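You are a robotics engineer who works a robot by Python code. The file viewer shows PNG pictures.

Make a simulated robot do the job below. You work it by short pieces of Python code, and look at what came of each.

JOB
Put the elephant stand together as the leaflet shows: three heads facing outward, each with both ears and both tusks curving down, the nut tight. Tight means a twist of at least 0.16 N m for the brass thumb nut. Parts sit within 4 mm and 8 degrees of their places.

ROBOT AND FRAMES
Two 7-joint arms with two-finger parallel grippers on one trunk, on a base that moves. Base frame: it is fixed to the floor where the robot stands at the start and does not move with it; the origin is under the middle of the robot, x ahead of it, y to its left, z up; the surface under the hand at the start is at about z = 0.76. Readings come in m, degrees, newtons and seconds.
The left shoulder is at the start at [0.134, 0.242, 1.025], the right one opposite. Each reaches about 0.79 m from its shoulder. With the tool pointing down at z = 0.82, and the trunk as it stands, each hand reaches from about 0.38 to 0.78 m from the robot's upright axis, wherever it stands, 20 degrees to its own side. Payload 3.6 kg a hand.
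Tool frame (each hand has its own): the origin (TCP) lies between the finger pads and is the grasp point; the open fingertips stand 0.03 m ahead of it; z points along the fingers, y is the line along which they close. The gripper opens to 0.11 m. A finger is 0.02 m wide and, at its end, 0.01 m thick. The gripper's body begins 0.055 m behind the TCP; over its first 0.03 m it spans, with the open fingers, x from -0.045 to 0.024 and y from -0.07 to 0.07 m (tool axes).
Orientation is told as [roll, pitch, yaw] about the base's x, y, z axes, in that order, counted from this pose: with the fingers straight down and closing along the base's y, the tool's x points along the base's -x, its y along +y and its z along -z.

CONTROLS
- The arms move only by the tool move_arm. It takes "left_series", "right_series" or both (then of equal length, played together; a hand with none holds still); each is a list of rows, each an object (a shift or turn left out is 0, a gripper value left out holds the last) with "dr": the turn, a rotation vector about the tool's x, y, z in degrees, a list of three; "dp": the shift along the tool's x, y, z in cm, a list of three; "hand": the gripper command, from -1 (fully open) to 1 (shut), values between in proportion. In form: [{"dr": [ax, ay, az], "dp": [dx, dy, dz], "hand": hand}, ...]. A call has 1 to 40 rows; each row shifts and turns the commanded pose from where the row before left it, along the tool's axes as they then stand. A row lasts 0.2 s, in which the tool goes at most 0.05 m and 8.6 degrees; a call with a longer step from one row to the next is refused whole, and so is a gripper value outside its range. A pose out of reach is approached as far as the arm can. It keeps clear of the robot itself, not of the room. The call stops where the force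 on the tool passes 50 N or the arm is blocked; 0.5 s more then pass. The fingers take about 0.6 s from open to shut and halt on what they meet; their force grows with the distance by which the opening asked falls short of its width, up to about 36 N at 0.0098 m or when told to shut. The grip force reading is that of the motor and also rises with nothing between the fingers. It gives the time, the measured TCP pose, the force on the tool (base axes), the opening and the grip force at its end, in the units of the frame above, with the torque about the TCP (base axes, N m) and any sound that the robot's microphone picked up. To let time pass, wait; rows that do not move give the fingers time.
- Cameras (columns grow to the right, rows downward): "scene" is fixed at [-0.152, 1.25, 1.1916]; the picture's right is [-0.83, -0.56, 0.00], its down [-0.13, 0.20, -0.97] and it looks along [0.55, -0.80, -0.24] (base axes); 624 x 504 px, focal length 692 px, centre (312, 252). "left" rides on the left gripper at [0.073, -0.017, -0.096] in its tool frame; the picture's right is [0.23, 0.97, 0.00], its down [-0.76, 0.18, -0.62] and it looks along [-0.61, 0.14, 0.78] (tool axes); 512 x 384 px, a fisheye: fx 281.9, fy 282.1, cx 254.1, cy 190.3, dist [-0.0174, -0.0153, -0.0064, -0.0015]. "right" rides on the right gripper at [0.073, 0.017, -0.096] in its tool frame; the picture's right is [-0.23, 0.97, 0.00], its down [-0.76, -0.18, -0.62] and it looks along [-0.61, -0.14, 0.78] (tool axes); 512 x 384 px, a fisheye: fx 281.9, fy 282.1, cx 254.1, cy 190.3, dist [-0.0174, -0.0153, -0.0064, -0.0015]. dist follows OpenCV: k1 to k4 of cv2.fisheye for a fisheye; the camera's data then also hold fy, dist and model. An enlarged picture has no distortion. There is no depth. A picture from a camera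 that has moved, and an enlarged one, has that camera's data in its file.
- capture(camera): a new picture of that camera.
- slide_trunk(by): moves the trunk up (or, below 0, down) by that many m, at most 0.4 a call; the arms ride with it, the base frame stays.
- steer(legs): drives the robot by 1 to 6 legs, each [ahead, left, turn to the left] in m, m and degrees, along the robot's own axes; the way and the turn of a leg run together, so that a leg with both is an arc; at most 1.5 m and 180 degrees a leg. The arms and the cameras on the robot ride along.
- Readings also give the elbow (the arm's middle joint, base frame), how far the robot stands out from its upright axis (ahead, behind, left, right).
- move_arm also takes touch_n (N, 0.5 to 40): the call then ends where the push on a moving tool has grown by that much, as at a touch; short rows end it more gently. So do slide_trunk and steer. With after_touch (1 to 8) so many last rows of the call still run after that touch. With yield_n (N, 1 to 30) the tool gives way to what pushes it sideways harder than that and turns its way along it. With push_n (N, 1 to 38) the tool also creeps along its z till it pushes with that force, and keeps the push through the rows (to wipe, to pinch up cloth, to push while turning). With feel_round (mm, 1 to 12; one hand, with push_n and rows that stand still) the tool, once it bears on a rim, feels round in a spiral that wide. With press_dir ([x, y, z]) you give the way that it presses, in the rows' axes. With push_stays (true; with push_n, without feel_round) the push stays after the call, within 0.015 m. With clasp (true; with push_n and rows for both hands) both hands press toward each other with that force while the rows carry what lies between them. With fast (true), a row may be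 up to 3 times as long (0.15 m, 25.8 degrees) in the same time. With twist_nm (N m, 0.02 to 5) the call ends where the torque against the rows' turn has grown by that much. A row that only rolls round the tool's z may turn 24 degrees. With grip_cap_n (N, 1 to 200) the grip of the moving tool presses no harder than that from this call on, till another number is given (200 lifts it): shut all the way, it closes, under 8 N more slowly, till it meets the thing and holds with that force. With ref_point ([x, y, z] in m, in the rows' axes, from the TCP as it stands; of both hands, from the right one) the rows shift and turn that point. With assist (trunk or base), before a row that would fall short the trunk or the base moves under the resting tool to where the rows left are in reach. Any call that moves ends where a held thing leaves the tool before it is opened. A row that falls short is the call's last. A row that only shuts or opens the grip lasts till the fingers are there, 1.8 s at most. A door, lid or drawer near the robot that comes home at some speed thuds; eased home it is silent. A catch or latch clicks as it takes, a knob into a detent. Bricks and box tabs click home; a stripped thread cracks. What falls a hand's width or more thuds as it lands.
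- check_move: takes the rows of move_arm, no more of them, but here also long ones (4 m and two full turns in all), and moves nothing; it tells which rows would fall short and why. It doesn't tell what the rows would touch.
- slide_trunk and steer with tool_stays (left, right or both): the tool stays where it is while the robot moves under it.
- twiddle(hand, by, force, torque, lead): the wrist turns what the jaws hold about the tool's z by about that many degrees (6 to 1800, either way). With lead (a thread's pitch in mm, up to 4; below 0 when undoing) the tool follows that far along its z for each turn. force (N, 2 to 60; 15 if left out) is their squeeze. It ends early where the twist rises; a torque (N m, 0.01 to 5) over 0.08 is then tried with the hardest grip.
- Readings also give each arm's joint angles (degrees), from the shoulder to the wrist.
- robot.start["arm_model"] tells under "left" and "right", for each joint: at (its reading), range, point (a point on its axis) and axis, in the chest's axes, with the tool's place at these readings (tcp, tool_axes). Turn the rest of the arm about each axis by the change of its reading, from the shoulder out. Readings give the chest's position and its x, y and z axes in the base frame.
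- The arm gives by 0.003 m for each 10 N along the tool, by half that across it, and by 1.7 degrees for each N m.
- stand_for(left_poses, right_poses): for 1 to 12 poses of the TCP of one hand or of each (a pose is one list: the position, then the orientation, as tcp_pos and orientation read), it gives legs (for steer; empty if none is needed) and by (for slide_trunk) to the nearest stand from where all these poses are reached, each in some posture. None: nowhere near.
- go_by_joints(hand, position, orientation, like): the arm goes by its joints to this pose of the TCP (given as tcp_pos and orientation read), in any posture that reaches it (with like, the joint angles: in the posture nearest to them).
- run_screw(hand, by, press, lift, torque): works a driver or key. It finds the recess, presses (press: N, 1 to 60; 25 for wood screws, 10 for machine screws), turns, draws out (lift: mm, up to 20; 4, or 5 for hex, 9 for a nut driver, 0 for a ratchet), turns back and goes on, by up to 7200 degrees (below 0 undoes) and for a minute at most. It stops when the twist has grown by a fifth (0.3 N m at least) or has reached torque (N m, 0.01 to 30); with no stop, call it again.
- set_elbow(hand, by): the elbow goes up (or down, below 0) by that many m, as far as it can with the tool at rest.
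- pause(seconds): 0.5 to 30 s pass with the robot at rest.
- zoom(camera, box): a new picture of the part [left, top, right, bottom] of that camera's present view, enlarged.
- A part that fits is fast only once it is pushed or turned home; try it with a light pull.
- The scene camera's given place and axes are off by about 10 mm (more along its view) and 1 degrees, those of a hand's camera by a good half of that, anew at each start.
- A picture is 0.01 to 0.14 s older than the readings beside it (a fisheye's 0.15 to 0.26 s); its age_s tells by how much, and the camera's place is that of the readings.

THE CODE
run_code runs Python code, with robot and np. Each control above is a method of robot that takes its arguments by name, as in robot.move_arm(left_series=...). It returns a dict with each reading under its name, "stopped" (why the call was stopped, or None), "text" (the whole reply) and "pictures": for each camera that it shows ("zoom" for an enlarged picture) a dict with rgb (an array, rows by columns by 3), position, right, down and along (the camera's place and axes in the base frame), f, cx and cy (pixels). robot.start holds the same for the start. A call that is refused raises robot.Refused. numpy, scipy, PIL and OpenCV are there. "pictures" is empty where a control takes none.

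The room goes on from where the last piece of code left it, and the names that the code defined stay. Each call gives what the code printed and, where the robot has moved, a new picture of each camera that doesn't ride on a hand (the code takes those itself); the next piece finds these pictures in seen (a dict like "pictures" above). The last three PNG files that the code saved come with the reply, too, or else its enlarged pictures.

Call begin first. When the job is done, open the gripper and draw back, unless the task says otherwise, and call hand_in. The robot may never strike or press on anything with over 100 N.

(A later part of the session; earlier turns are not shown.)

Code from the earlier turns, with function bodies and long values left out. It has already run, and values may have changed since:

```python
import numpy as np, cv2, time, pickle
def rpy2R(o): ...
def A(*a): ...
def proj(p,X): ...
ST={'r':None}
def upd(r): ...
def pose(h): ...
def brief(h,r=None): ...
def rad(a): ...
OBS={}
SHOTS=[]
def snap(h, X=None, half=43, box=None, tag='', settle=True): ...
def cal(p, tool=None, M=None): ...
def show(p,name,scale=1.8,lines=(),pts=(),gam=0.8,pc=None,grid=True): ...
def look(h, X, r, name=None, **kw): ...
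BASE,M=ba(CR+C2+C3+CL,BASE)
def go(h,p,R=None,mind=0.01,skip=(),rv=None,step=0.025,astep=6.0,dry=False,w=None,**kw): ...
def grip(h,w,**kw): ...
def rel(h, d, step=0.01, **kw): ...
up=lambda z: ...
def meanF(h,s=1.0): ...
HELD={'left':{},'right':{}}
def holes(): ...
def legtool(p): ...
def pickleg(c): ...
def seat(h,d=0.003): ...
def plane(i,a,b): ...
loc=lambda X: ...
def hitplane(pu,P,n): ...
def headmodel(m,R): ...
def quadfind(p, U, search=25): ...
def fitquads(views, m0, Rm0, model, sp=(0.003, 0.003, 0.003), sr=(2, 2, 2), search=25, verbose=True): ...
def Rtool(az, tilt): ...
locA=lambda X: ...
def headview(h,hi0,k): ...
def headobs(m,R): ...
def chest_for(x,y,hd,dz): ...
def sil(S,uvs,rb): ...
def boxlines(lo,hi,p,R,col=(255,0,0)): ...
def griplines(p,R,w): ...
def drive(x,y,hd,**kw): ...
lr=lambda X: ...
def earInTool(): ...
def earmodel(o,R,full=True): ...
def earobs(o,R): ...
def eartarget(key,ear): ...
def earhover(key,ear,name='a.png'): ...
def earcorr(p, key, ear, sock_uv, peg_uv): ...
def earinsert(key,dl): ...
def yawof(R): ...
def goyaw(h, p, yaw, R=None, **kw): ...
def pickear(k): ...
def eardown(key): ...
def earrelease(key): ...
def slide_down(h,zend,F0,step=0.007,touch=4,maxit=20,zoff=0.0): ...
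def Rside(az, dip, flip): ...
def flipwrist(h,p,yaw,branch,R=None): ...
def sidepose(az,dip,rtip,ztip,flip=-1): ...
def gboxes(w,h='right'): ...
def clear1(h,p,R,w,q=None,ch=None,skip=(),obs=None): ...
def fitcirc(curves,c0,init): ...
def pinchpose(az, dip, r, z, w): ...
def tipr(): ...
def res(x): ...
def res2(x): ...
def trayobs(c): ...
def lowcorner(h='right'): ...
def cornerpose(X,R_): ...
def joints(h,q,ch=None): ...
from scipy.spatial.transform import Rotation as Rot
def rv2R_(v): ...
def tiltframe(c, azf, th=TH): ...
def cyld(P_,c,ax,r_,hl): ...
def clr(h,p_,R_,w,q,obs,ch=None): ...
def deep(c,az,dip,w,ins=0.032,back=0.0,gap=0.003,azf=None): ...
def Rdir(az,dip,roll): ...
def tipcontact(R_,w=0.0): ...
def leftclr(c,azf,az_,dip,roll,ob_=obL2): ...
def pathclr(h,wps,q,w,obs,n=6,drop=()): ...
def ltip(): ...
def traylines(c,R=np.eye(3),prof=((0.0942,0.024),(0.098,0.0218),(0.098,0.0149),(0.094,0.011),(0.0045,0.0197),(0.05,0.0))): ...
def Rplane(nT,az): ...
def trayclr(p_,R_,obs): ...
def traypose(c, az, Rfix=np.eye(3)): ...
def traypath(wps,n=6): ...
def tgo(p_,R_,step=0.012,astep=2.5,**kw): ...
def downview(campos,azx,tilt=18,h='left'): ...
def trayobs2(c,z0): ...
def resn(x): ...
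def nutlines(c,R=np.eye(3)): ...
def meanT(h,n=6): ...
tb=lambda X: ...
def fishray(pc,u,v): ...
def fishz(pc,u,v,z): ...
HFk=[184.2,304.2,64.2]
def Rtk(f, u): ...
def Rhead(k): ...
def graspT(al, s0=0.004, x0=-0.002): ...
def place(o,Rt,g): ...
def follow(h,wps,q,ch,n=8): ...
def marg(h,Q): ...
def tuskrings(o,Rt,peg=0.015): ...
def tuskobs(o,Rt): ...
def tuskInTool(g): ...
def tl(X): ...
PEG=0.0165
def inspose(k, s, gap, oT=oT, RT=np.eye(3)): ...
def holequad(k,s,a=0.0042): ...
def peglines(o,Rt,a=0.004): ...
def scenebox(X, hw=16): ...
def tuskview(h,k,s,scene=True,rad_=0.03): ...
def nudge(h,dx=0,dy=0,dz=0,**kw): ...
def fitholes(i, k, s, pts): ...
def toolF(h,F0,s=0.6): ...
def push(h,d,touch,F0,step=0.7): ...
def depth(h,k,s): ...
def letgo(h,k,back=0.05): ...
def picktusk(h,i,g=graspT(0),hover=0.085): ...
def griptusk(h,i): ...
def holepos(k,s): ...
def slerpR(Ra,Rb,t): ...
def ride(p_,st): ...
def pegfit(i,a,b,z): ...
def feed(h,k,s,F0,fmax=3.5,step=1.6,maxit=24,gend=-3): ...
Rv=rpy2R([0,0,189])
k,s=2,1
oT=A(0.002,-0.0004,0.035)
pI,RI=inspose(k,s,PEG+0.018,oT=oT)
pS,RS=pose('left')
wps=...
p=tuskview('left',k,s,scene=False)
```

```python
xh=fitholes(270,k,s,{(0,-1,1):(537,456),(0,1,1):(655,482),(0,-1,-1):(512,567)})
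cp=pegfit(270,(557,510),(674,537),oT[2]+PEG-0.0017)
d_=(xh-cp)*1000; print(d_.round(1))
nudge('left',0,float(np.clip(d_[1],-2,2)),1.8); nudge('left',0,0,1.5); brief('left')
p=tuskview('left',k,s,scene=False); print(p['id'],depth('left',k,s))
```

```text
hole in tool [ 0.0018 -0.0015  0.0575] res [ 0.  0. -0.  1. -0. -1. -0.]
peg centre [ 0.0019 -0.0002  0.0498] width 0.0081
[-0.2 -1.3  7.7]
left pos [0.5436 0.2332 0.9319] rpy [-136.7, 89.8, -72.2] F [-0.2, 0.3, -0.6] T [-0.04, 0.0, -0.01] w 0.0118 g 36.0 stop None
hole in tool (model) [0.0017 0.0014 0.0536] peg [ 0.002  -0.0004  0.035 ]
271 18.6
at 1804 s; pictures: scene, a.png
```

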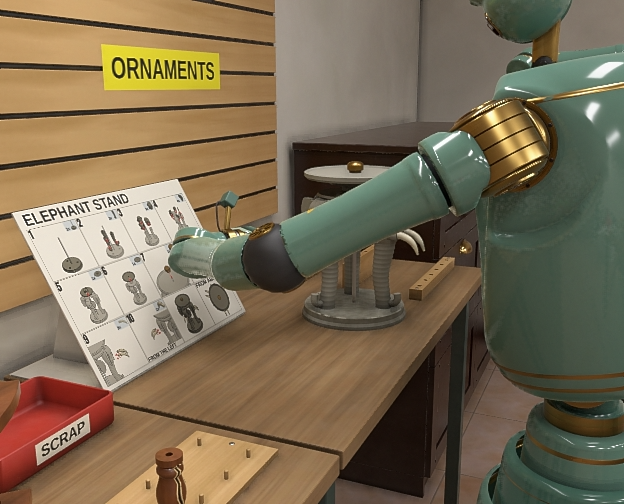

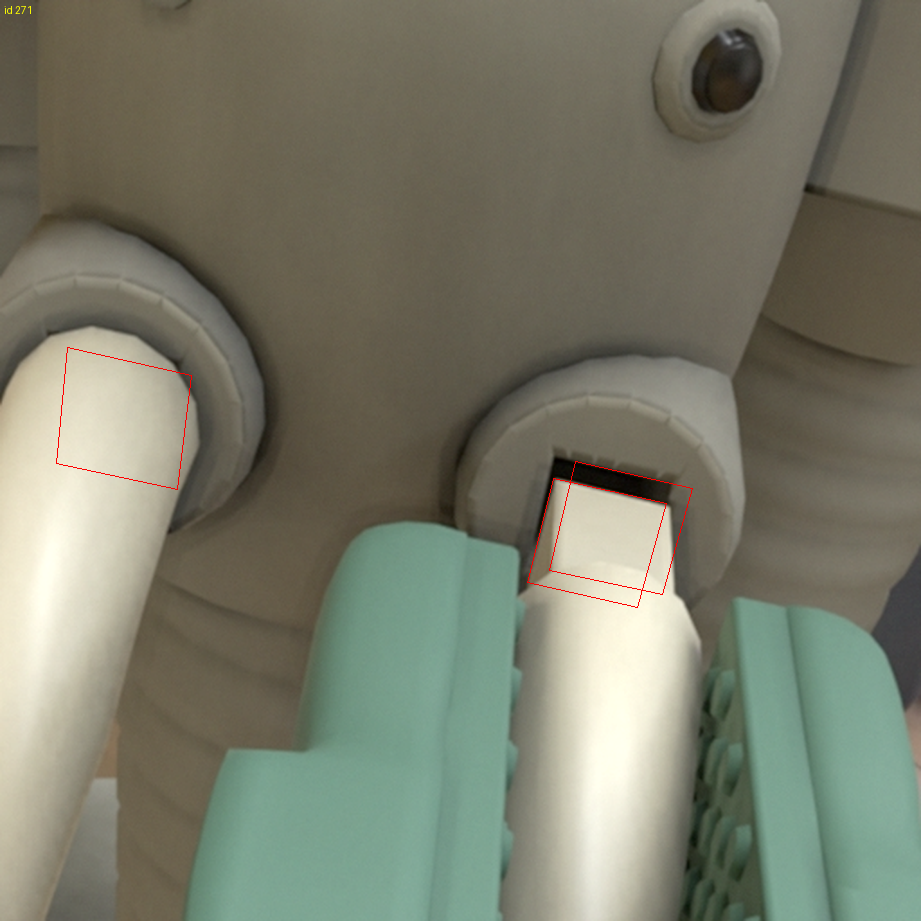

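```python
xh=fitholes(271,k,s,{(0,-1,1):(555,457),(0,1,1):(672,484)})
cp=pegfit(271,(555,478),(669,504),oT[2]+PEG-0.0017); print(((xh-cp)*1000).round(1))
F=meanF('left',1); feed('left',k,s,F); brief('left')
p=tuskview('left',k,s,scene=False)
```

```text
hole in tool [ 0.0015 -0.      0.0536] res [ 0.  0. -0. -0. -0.]
peg centre [ 0.002  -0.0003  0.0498] width 0.008
[-0.5  0.3  3.8]
gap 17.3 [-0.2  0.   0.1] 
gap 16.2 [-0.5 -0.4  0.3] 
gap 16.3 [-0.1  0.2 -0.2] 
gap 14.7 [-0.1  0.2 -0.1] 
gap 12.2 [-0.1 -0.   0. ] 
gap 11.3 [0.3 1.  0.1] 
gap 10.4 [ 0.   0.1 -0.2] 
gap 8.4 [0.1 0.4 0.1] 
gap 8.0 [-0.3  1.4  0.1] 
gap 5.7 [-1.8 -0.   0.2] 
gap 4.2 [-1.6  0.3 -0.4] 
gap 1.6 [0.3 0.3 0.1] 
gap 1.6 [-0.2  0.   0.2] 
gap 1.1 [ 0.4 -0.   0.2] 
gap -0.7 [-0.3  2.1 -0.5] 
gap -1.2 [-1.5  0.7 -0.7] 
gap -0.9 [-0.3  0.4  0.1] 
gap -1.3 [ 1.6  0.  -0.6] 
gap -1.3 [-0.3 -0.3 -1.5] 
gap -1.4 [ 0.6  1.1 -2.6] 
gap -1.5 [ 1.  -0.1 -6.1] 
left pos [0.5341 0.2157 0.9314] rpy [-146.1, 89.8, -81.9] F [3.2, 5.5, 0.5] T [0.0, -0.02, 0.0] w 0.0118 g 35.8 stop None
hole in tool (model) [0.0022 0.0005 0.0335] peg [ 0.002  -0.0004  0.035 ]
at 1830 s; pictures: scene, a.png
```

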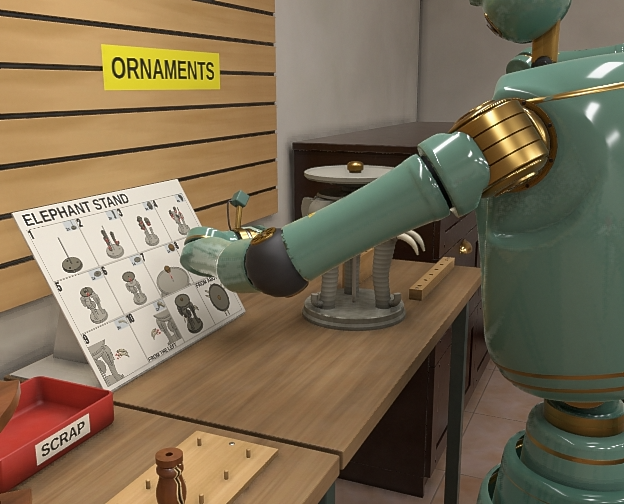

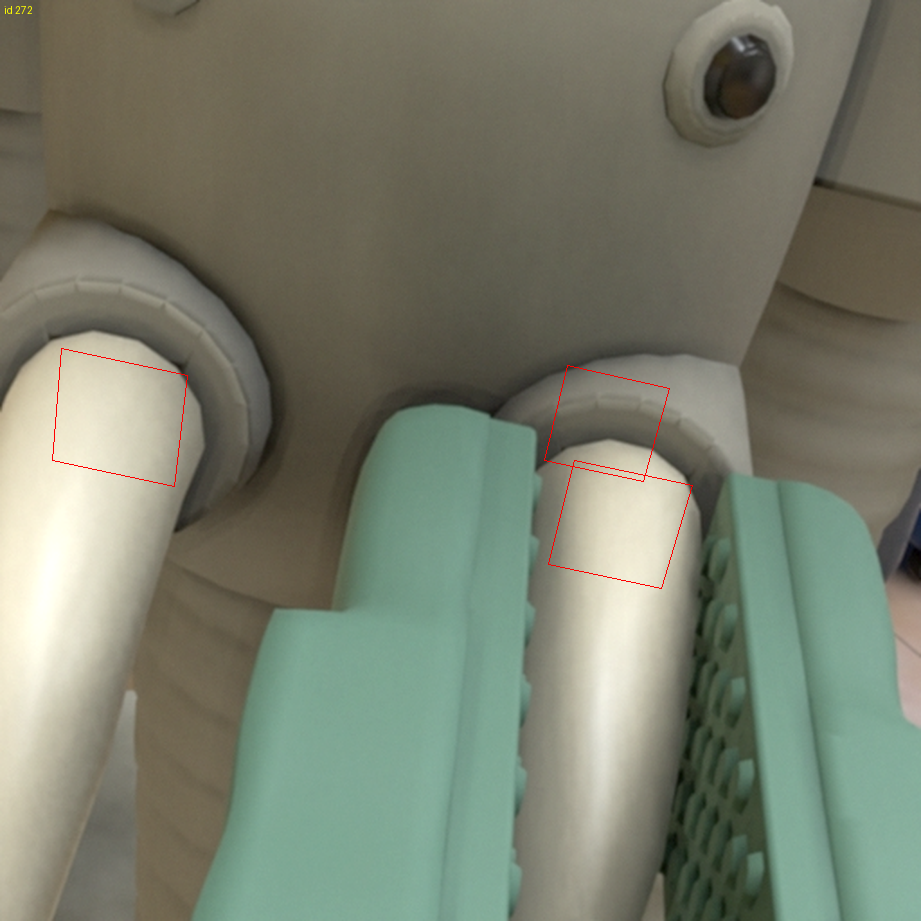

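```python
nudge('left',0,0,-1.0); letgo('left',k,0.04); HELD['left']={}
r=rel('left',up(0.045),step=0.008,touch_n=3,filt=False); brief('left')
OBS['T21']=tuskobs(holepos(2,1),Rhead(2))
print(ST['r']['left_joint angles'],ST['r']['left_elbow'])
back=[wps[2],wps[1],wps[0],(A(0.41,0.392,1.12),rpy2R([0,0,179.4]))]
pathclr('left',back,np.array(ST['r']['left_joint angles']),0.02,OBS)
go('left',*back[0],skip=('wrist2',)); go('left',*back[1],skip=('wrist2',))
p=look('left',A(*BASE[:2],0.95)+rad(HFk[2])*0.08,0.09); show(p,'a.png')
```

```text
left pos [0.5512 0.2489 0.9322] rpy [-115.4, 89.9, -51.3] F [0.4, 0.6, -0.3] T [0.01, -0.02, -0.03] w 0.0195 g 0.0 stop None
left pos [0.5512 0.2502 0.9758] rpy [-112.0, 90.0, -47.7] F [0.1, 0.2, 0.7] T [0.01, 0.01, -0.04] w 0.0195 g 0.0 stop None
[71.8, 32.1, -64.0, 66.2, -59.4, 105.2, -125.5] [0.371, 0.5349, 1.0016]
[0.558 0.267 0.992] (0.0403, 'T21', 'f+', np.float64(0.17)) [  72.   40.  -63.   76.  -57.   92. -106.]
[0.5  0.33 1.04] (0.0664, 'T21', 'f-', np.float64(0.17)) [ 95.  68. -84. 109. -52.  64. -61.]
[0.45 0.36 1.09] (0.1107, 'trayS', 'f+', np.float64(0.17)) [125.  71. -92. 125. -85.  83.   1.]
[0.41  0.392 1.12 ] (0.1507, 'trayS', 'f+', np.float64(0.17)) [ 145.   57. -103.  122.  -99.  121.   23.]
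at 1841 s; pictures: scene, a.png
```

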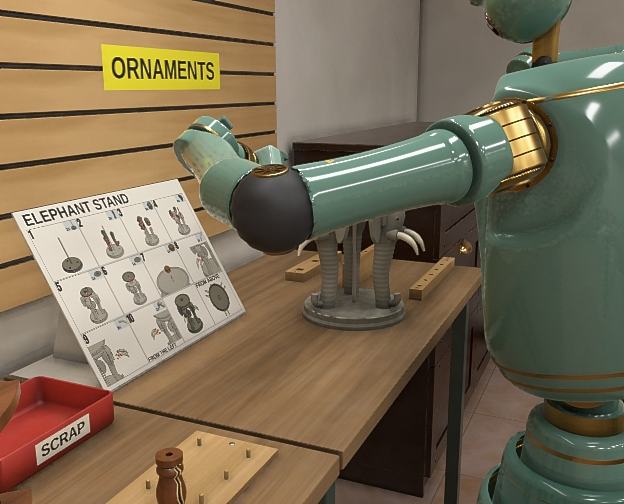

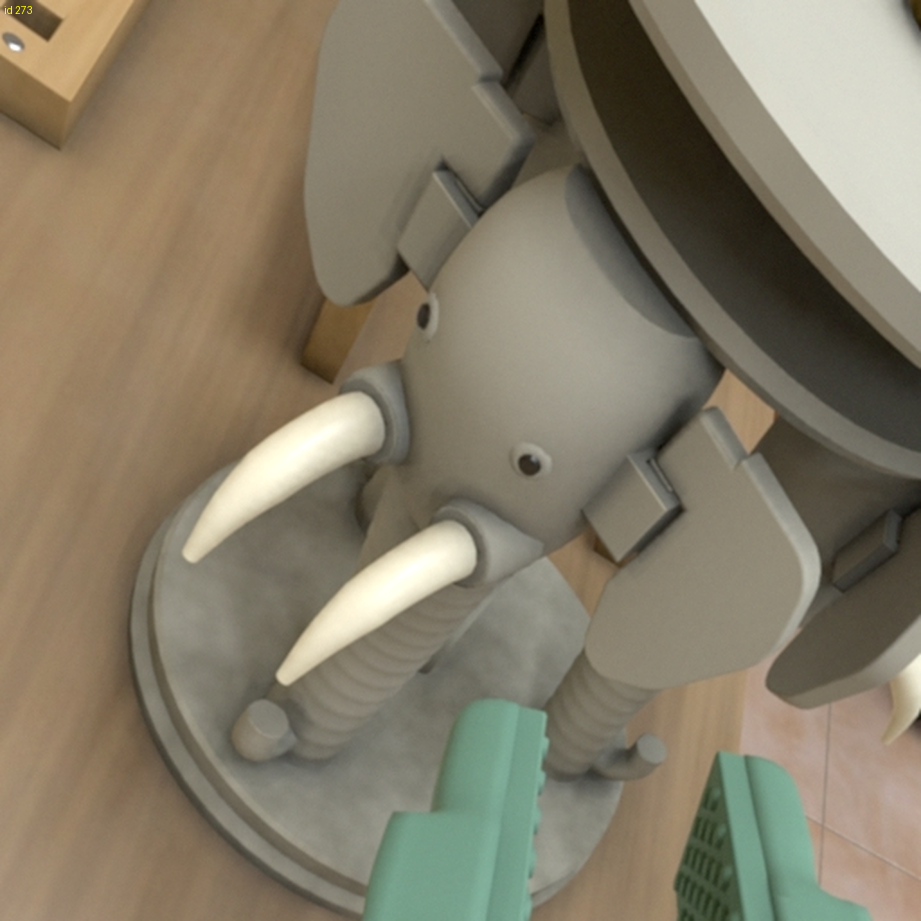

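```python
go('left',*back[2],skip=('wrist2',)); go('left',*back[3],skip=('wrist2',))
drive(-0.10,0.0,0); brief('left'); brief('right')
pz=snap('scene',box=(280,150,440,335)); show(pz,'a.png')
pz=snap('scene',box=(140,255,250,365)); show(pz,'b.png')
pz=snap('scene',box=(285,155,425,268)); show(pz,'c.png')
```

```text
robot [-0.1058, 0.0015, -0.1] None
left pos [0.2773 0.246  1.1186] rpy [0.0, 0.0, 179.1] F [0.0, 0.3, 0.3] T [-0.04, 0.03, 0.01] w 0.0195 g 0.1 stop None
right pos [ 0.1607 -0.4768  1.0514] rpy [0.2, 0.2, 99.8] F [-0.2, 0.8, 0.0] T [-0.01, 0.0, -0.02] w 0.0199 g 0.0 stop None
at 1849 s; pictures: scene, a.png, b.png, c.png
```

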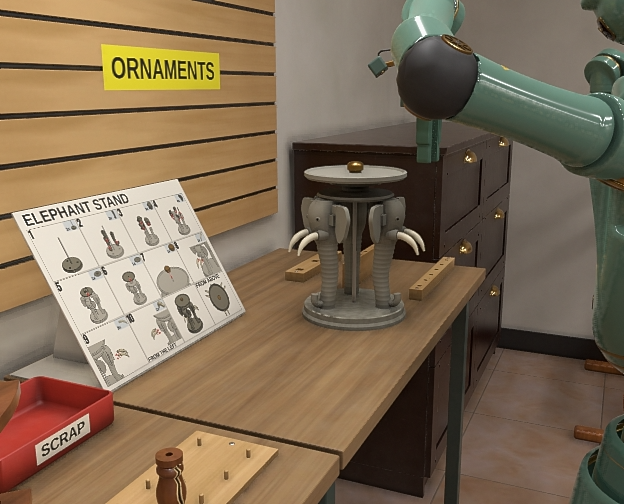

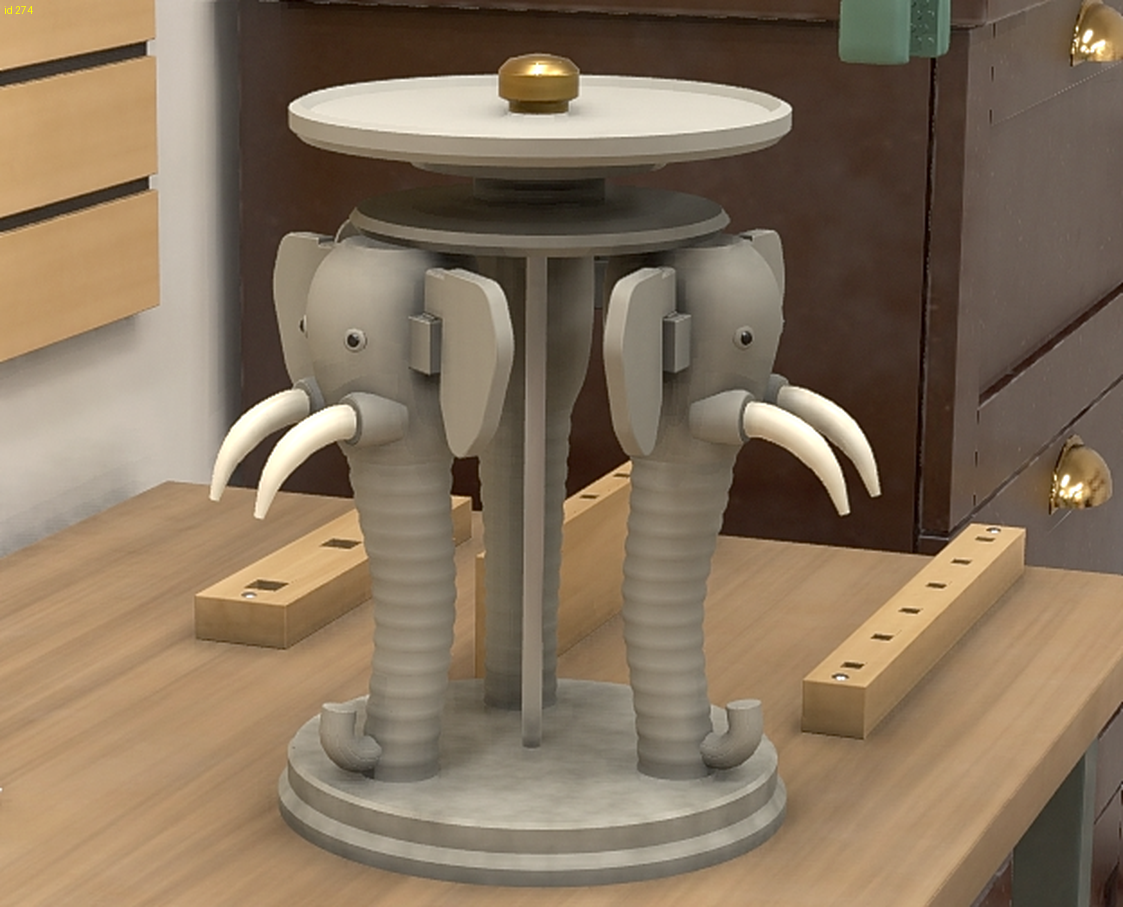

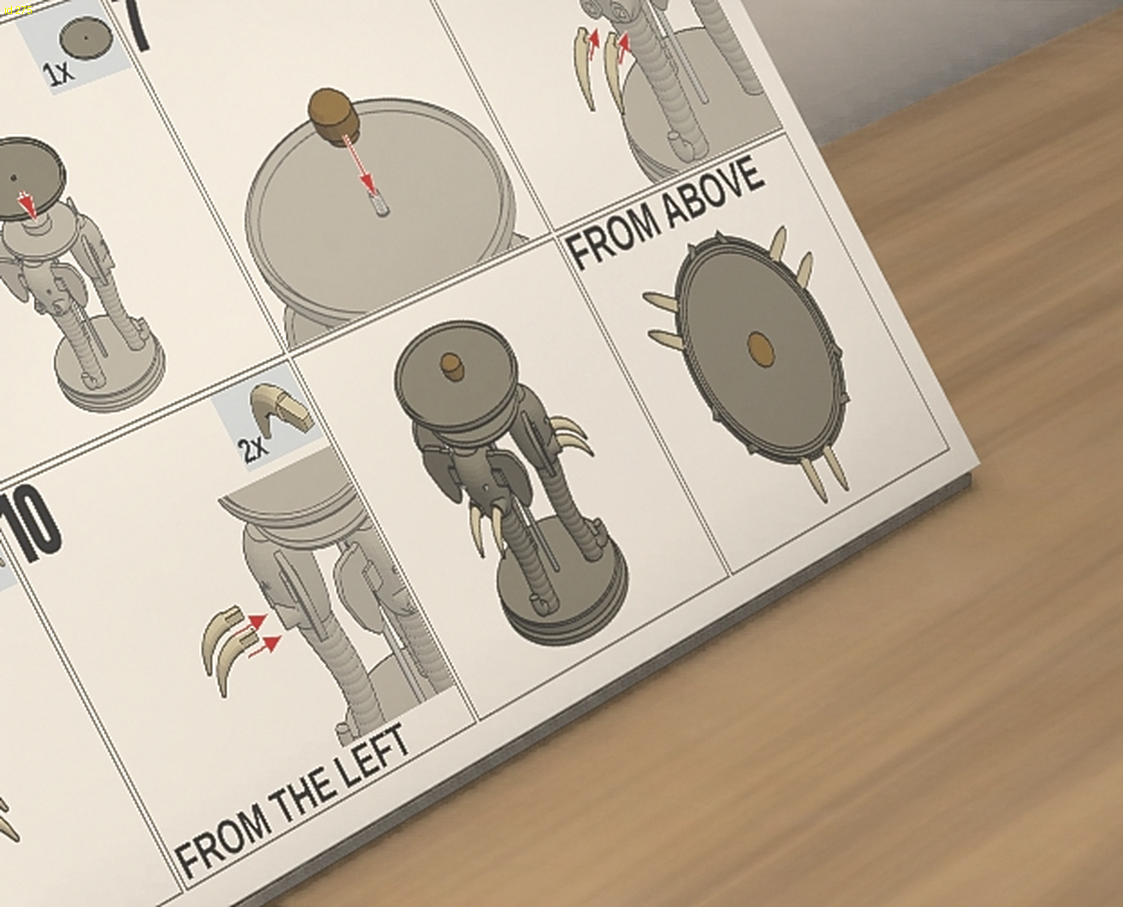

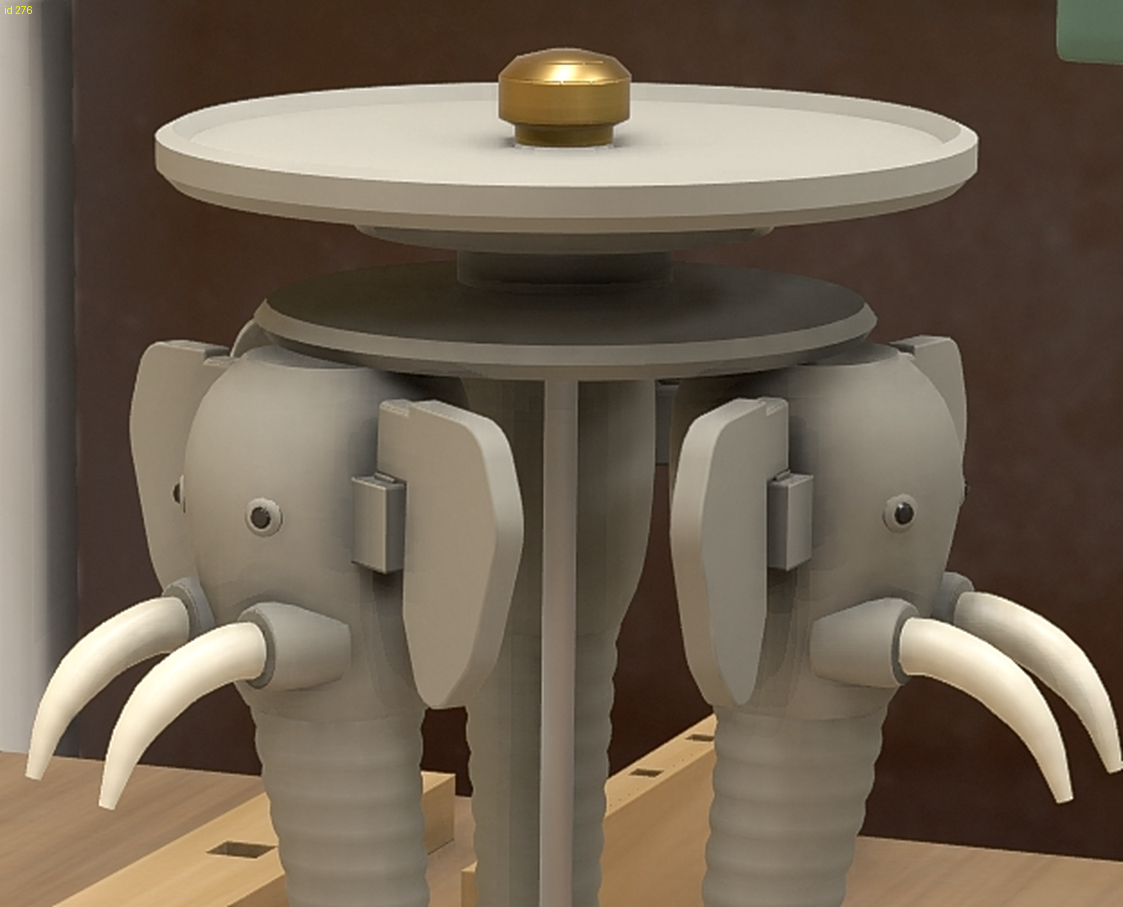

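```python
wv=[(A(0.35,-0.33,1.07),rpy2R([0,0,95])),(A(0.55,-0.20,1.05),rpy2R([0,0,92]))]
pathclr('right',wv,np.array(ST['r']['right_joint angles']),0.02,OBS)
print(ST['r']['right_joint angles'])
go('right',*wv[0],skip=('wrist2',),dry=True)
```

```text
[ 0.35 -0.33  1.07] (0.1859, 'cabinet', 'body', np.float64(1.0)) [-11. 134.  24. 109. -79.  88.  91.]
[ 0.55 -0.2   1.05] (0.1605, 'trayS', 'bump', np.float64(1.0)) [ 105.   17.  -69.   46. -156.  139.   63.]
[62.1, 126.1, -43.7, 128.0, -97.8, 103.8, 57.6]
clear (0.1858, 'cabinet', 'body', np.float64(0.94)) True [-14. 130.  30. 109. -85.  93.  91.] every row is in reach
at 1849 s; pictures: scene
```

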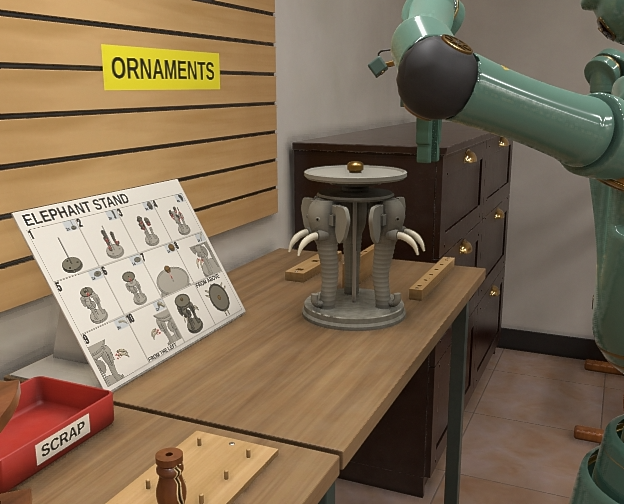

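```python
go('right',*wv[0],skip=('wrist2',)); brief('right'); print(ST['r']['right_joint angles'],ST['r']['right_elbow'])
w2=(A(0.48,-0.25,1.02),rpy2R([0,0,100]))
pathclr('right',[w2],np.array(ST['r']['right_joint angles']),0.02,OBS)
go('right',*w2,skip=('wrist2',),mind=0.06); brief('right'); print(ST['r']['right_joint angles'],ST['r']['right_elbow'])
p=look('right',A(*BASE[:2],0.96)+rad(HFk[1])*0.08,0.095); show(p,'a.png')
```

```text
right pos [ 0.3505 -0.3296  1.0701] rpy [0.0, -0.1, 95.2] F [-1.5, 0.6, -0.7] T [-0.03, 0.0, 0.0] w 0.0199 g 0.0 stop None
[-16.3, 126.7, 34.7, 109.1, -88.7, 96.9, 91.4] [0.1037, -0.4791, 1.2896]
[ 0.48 -0.25  1.02] (0.1446, 'cabinet', 'cam', np.float64(0.83)) [-48. 146.  56.  80. -92.  96.  86.]
right pos [ 0.4801 -0.2497  1.0215] rpy [-0.1, 0.0, 100.0] F [-0.9, -0.4, -0.4] T [-0.02, -0.01, -0.02] w 0.0199 g 0.1 stop None
[-46.3, 147.0, 51.9, 79.6, -87.5, 92.8, 86.5] [0.2299, -0.3906, 1.256]
at 1855 s; pictures: scene, a.png
```

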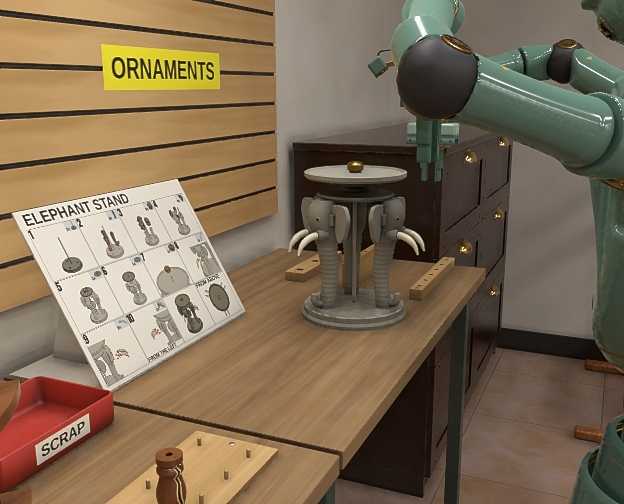

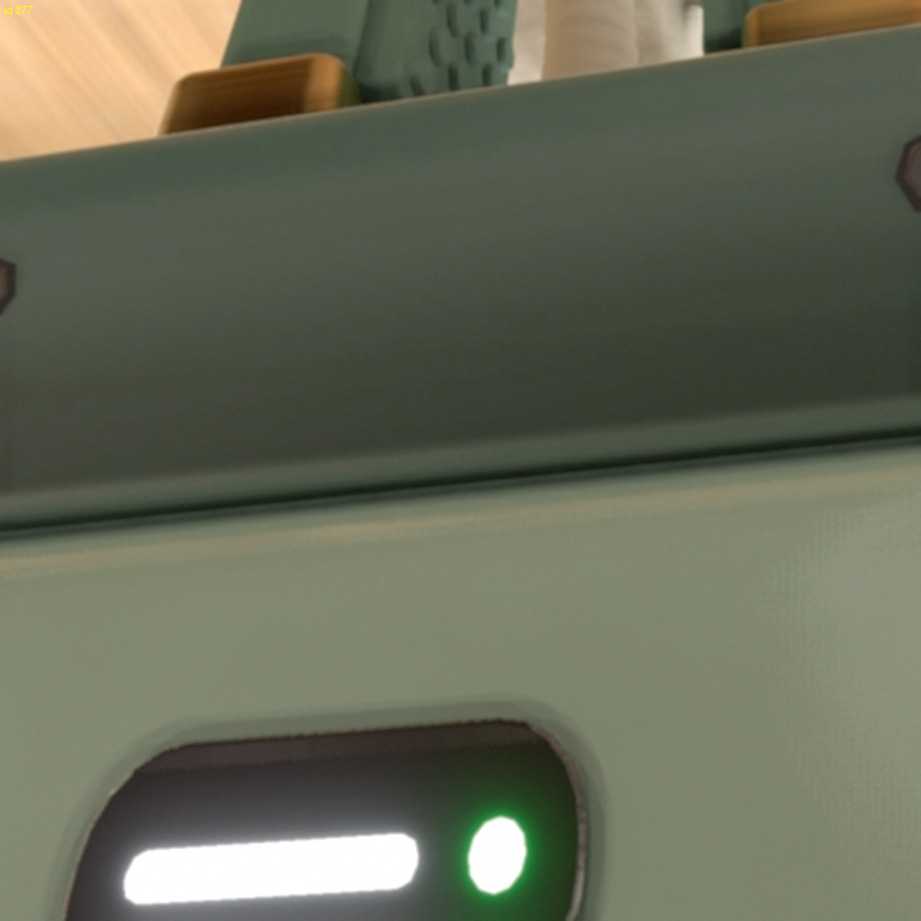

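```python
Rt=rpy2R([0,0,85])@Rot.from_rotvec([0,-np.radians(52),0]).as_matrix(); print(Rt[:,2].round(2))
w3=(A(0.47,-0.20,1.03),Rt)
pathclr('right',[w3],np.array(ST['r']['right_joint angles']),0.02,OBS)
go('right',*w3,skip=('wrist2',),mind=0.06); brief('right'); print(ST['r']['right_joint angles'],ST['r']['right_elbow'])
p=look('right',A(*BASE[:2],0.96)+rad(HFk[1])*0.07,0.11); show(p,'a.png')
```

```text
[ 0.07  0.79 -0.62]
[ 0.47 -0.2   1.03] (0.1043, 'cabinet', 'wrist', np.float64(1.0)) [-60. 128.  66.  85. -47.  68.  88.]
right pos [ 0.47   -0.2016  1.0291] rpy [-0.1, -52.1, 85.1] F [0.4, 0.6, 0.0] T [0.02, -0.02, -0.02] w 0.0199 g 0.2 stop None
[-56.8, 129.5, 60.0, 84.9, -41.4, 65.9, 84.8] [0.1968, -0.4649, 1.1942]
at 1858 s; pictures: scene, a.png
```

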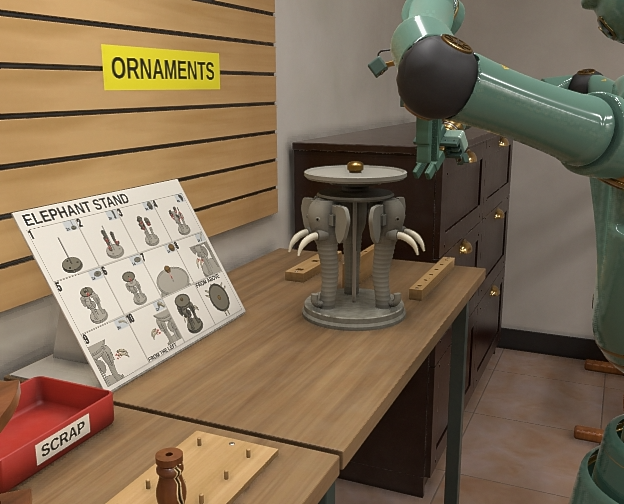

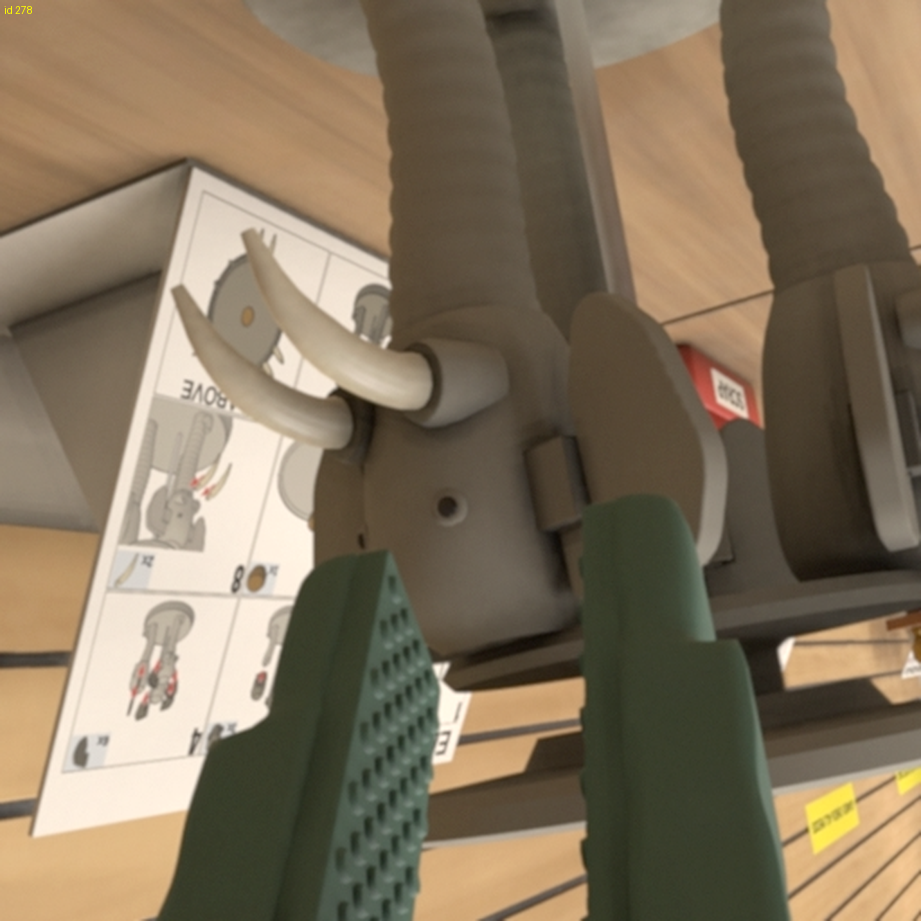

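```python
go('right',*w2,skip=('wrist2',),mind=0.06); go('right',A(0.30,-0.36,1.08),rpy2R([0,0,95]),skip=('wrist2',),mind=0.06); brief('right')
grip('right',0.08); grip('left',0.08); brief('left'); brief('right')
Xn=A(*BASE[:2],1.057)
for i,p_ in enumerate(SHOTS):
    if i>205 and p_['cam']=='scene':
        try:
            uv=np.ravel(proj(p_,Xn)); H_,W_=p_['rgb'].shape[:2]
            if 0<uv[0]<W_ and 0<uv[1]<H_: print(i,round(p_['f']),uv.round(0),p_['tag'],p_.get('age_s'))
        except Exception as ex: print(i,ex)
```

```text
right pos [ 0.2995 -0.3606  1.0788] rpy [-0.1, 0.1, 95.0] F [0.5, 0.5, -0.6] T [0.01, 0.01, -0.01] w 0.0199 g 0.1 stop None
left pos [0.2762 0.2451 1.1209] rpy [0.0, 0.0, 179.1] F [-0.3, 0.6, -0.7] T [0.0, 0.03, 0.0] w 0.0794 g 0.1 stop None
right pos [ 0.2995 -0.3617  1.0794] rpy [0.0, 0.1, 95.0] F [0.1, 1.1, 0.8] T [0.01, 0.02, 0.0] w 0.0801 g 0.0 stop None
261 1886 [295.  19.]  0.045
274 1886 [349.  19.]  0.04
276 3086 [395.   8.]  0.024
at 1867 s; pictures: scene
```

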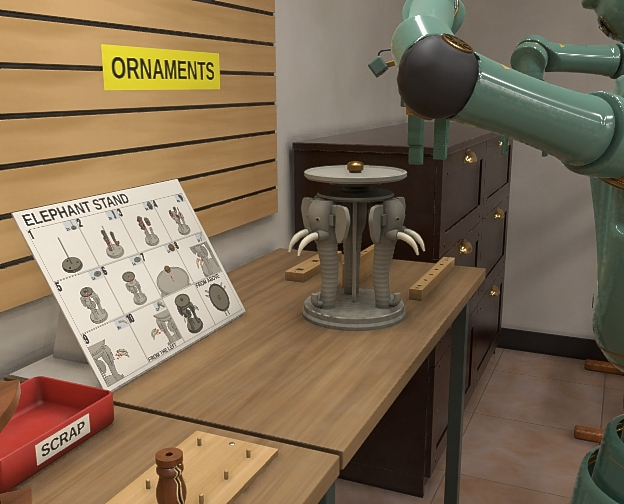

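```python
cand=[]
for i,p_ in enumerate(SHOTS):
    if i>190 and p_['cam']=='scene':
        pc_=cal(p_); uv=np.ravel(proj(pc_,Xn)); H_,W_=p_['rgb'].shape[:2]
        if 0<uv[0]<W_ and 0<uv[1]<H_: print(i,round(p_['f']),uv.round(0),p_['tag']); cand.append((i,uv,p_['f']))
from PIL import Image, ImageDraw
tiles=[]
for i,uv,f_ in cand[-12:]:
    hw=0.022/1.33*f_
    im=Image.fromarray(SHOTS[i]['rgb']).transform((300,300),Image.EXTENT,(uv[0]-hw,uv[1]-hw,uv[0]+hw,uv[1]+hw),Image.BICUBIC)
    ImageDraw.Draw(im).text((3,3),str(i),fill=(255,255,0)); tiles.append(im)
sheet=Image.new('RGB',(1200,300*((len(tiles)+3)//4)))
for j,im in enumerate(tiles): sheet.paste(im,(300*(j%4),300*(j//4)))
sheet.save('a.png')
```

```text
192 10263 [316. 291.] 
194 10263 [316. 291.] 
195 10263 [316. 291.] 
196 10263 [316. 291.] 
201 10263 [316. 291.] 
203 10263 [316. 291.] 
261 1886 [245.  43.] 
274 1886 [299.  43.] 
276 3086 [313.  47.]
at 1867 s; pictures: a.png
```

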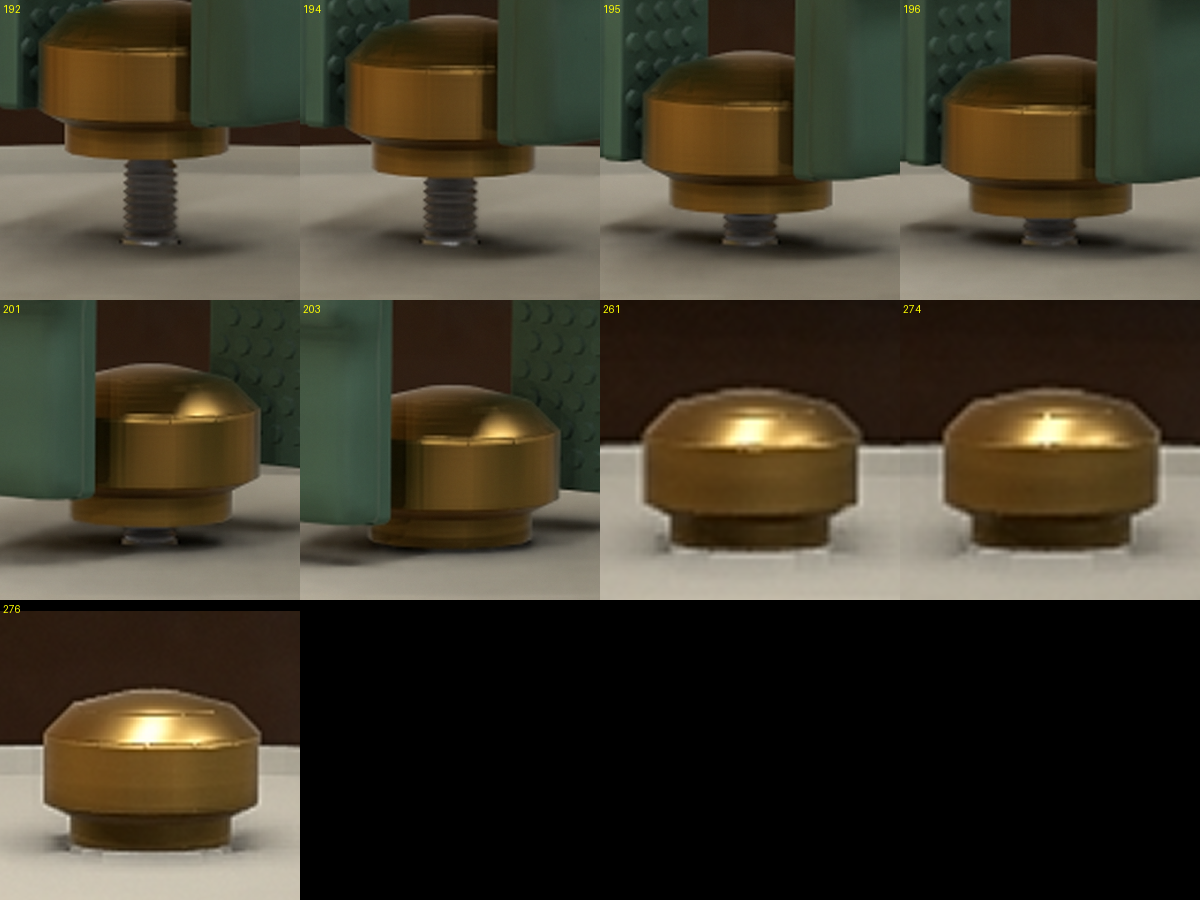

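```python
uv=np.ravel(proj(cal(seen['scene']|{'cam':'scene'}),Xn)) if False else np.array([355.5,168])
bn=(334,149,376,183); bs=(285,155,430,272)
a1=snap('scene',box=bn); s1=snap('scene',box=bs)
r=upd(robot.pause(seconds=20)); print([l for l in r['text'].split('\n') if 'sound' in l.lower()])
a2=snap('scene',box=bn); s2=snap('scene',box=bs)
from scipy.ndimage import gaussian_filter
for x1,x2 in ((a1,a2),(s1,s2)):
    d_=np.abs(gaussian_filter(x1['rgb'].astype(float).mean(2)-x2['rgb'].astype(float).mean(2),1)); print(d_.max().round(1),d_.mean().round(2))
show(a2,'a.png'); show(s2,'b.png')
```

```text
[]
1.6 0.26
2.8 0.26
at 1889 s; pictures: scene, a.png, b.png
```

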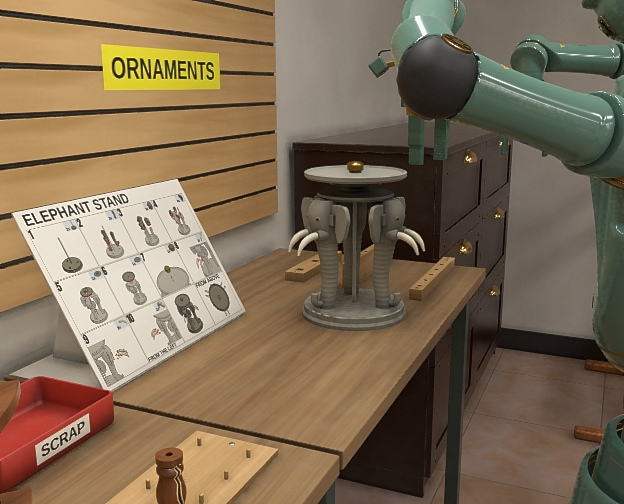

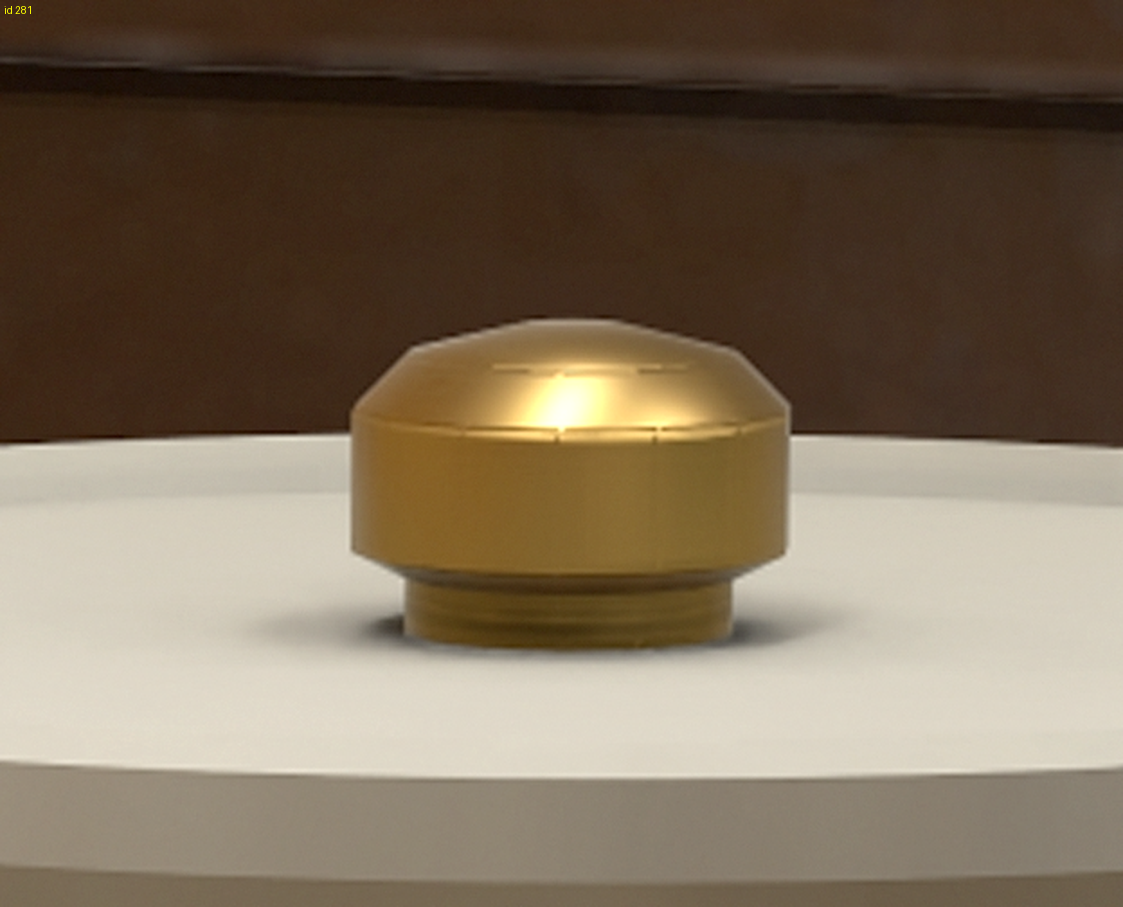

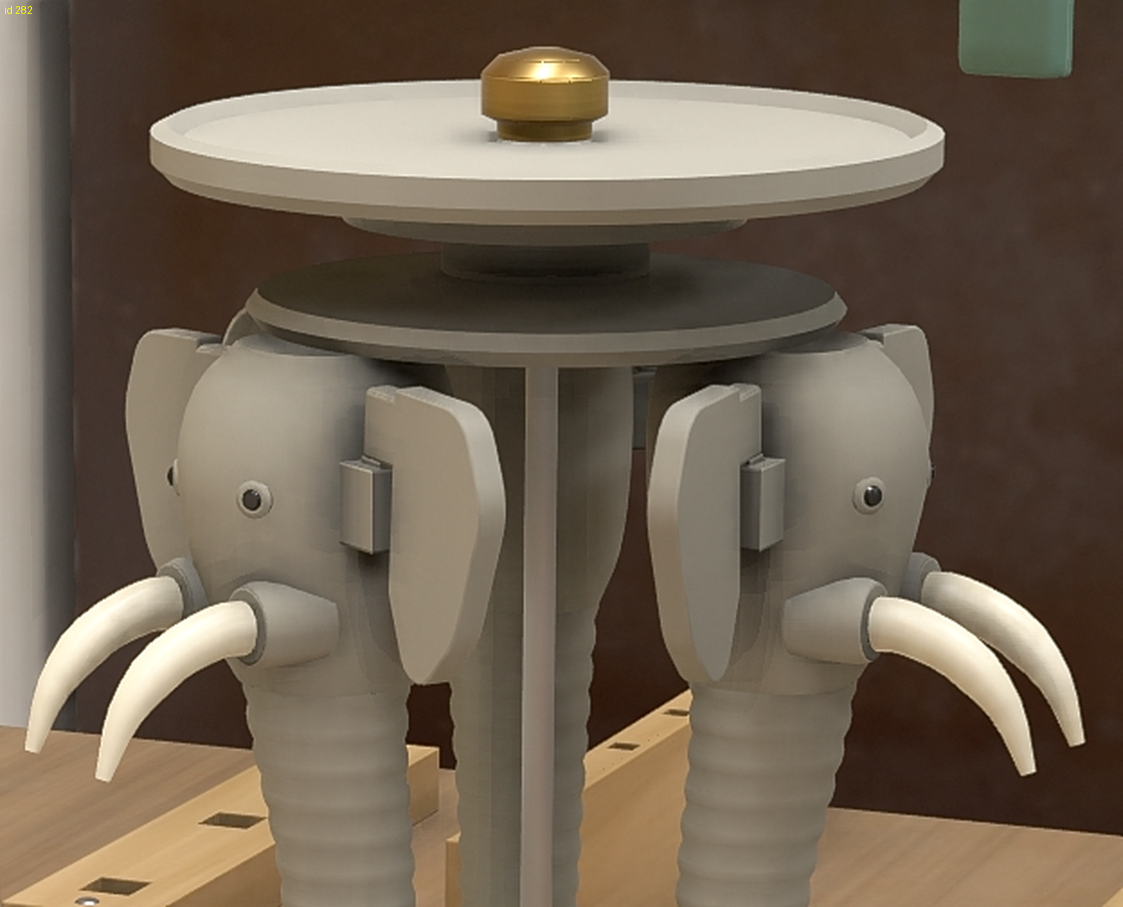

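Request:
hand_in()

```text
Handed in.
```

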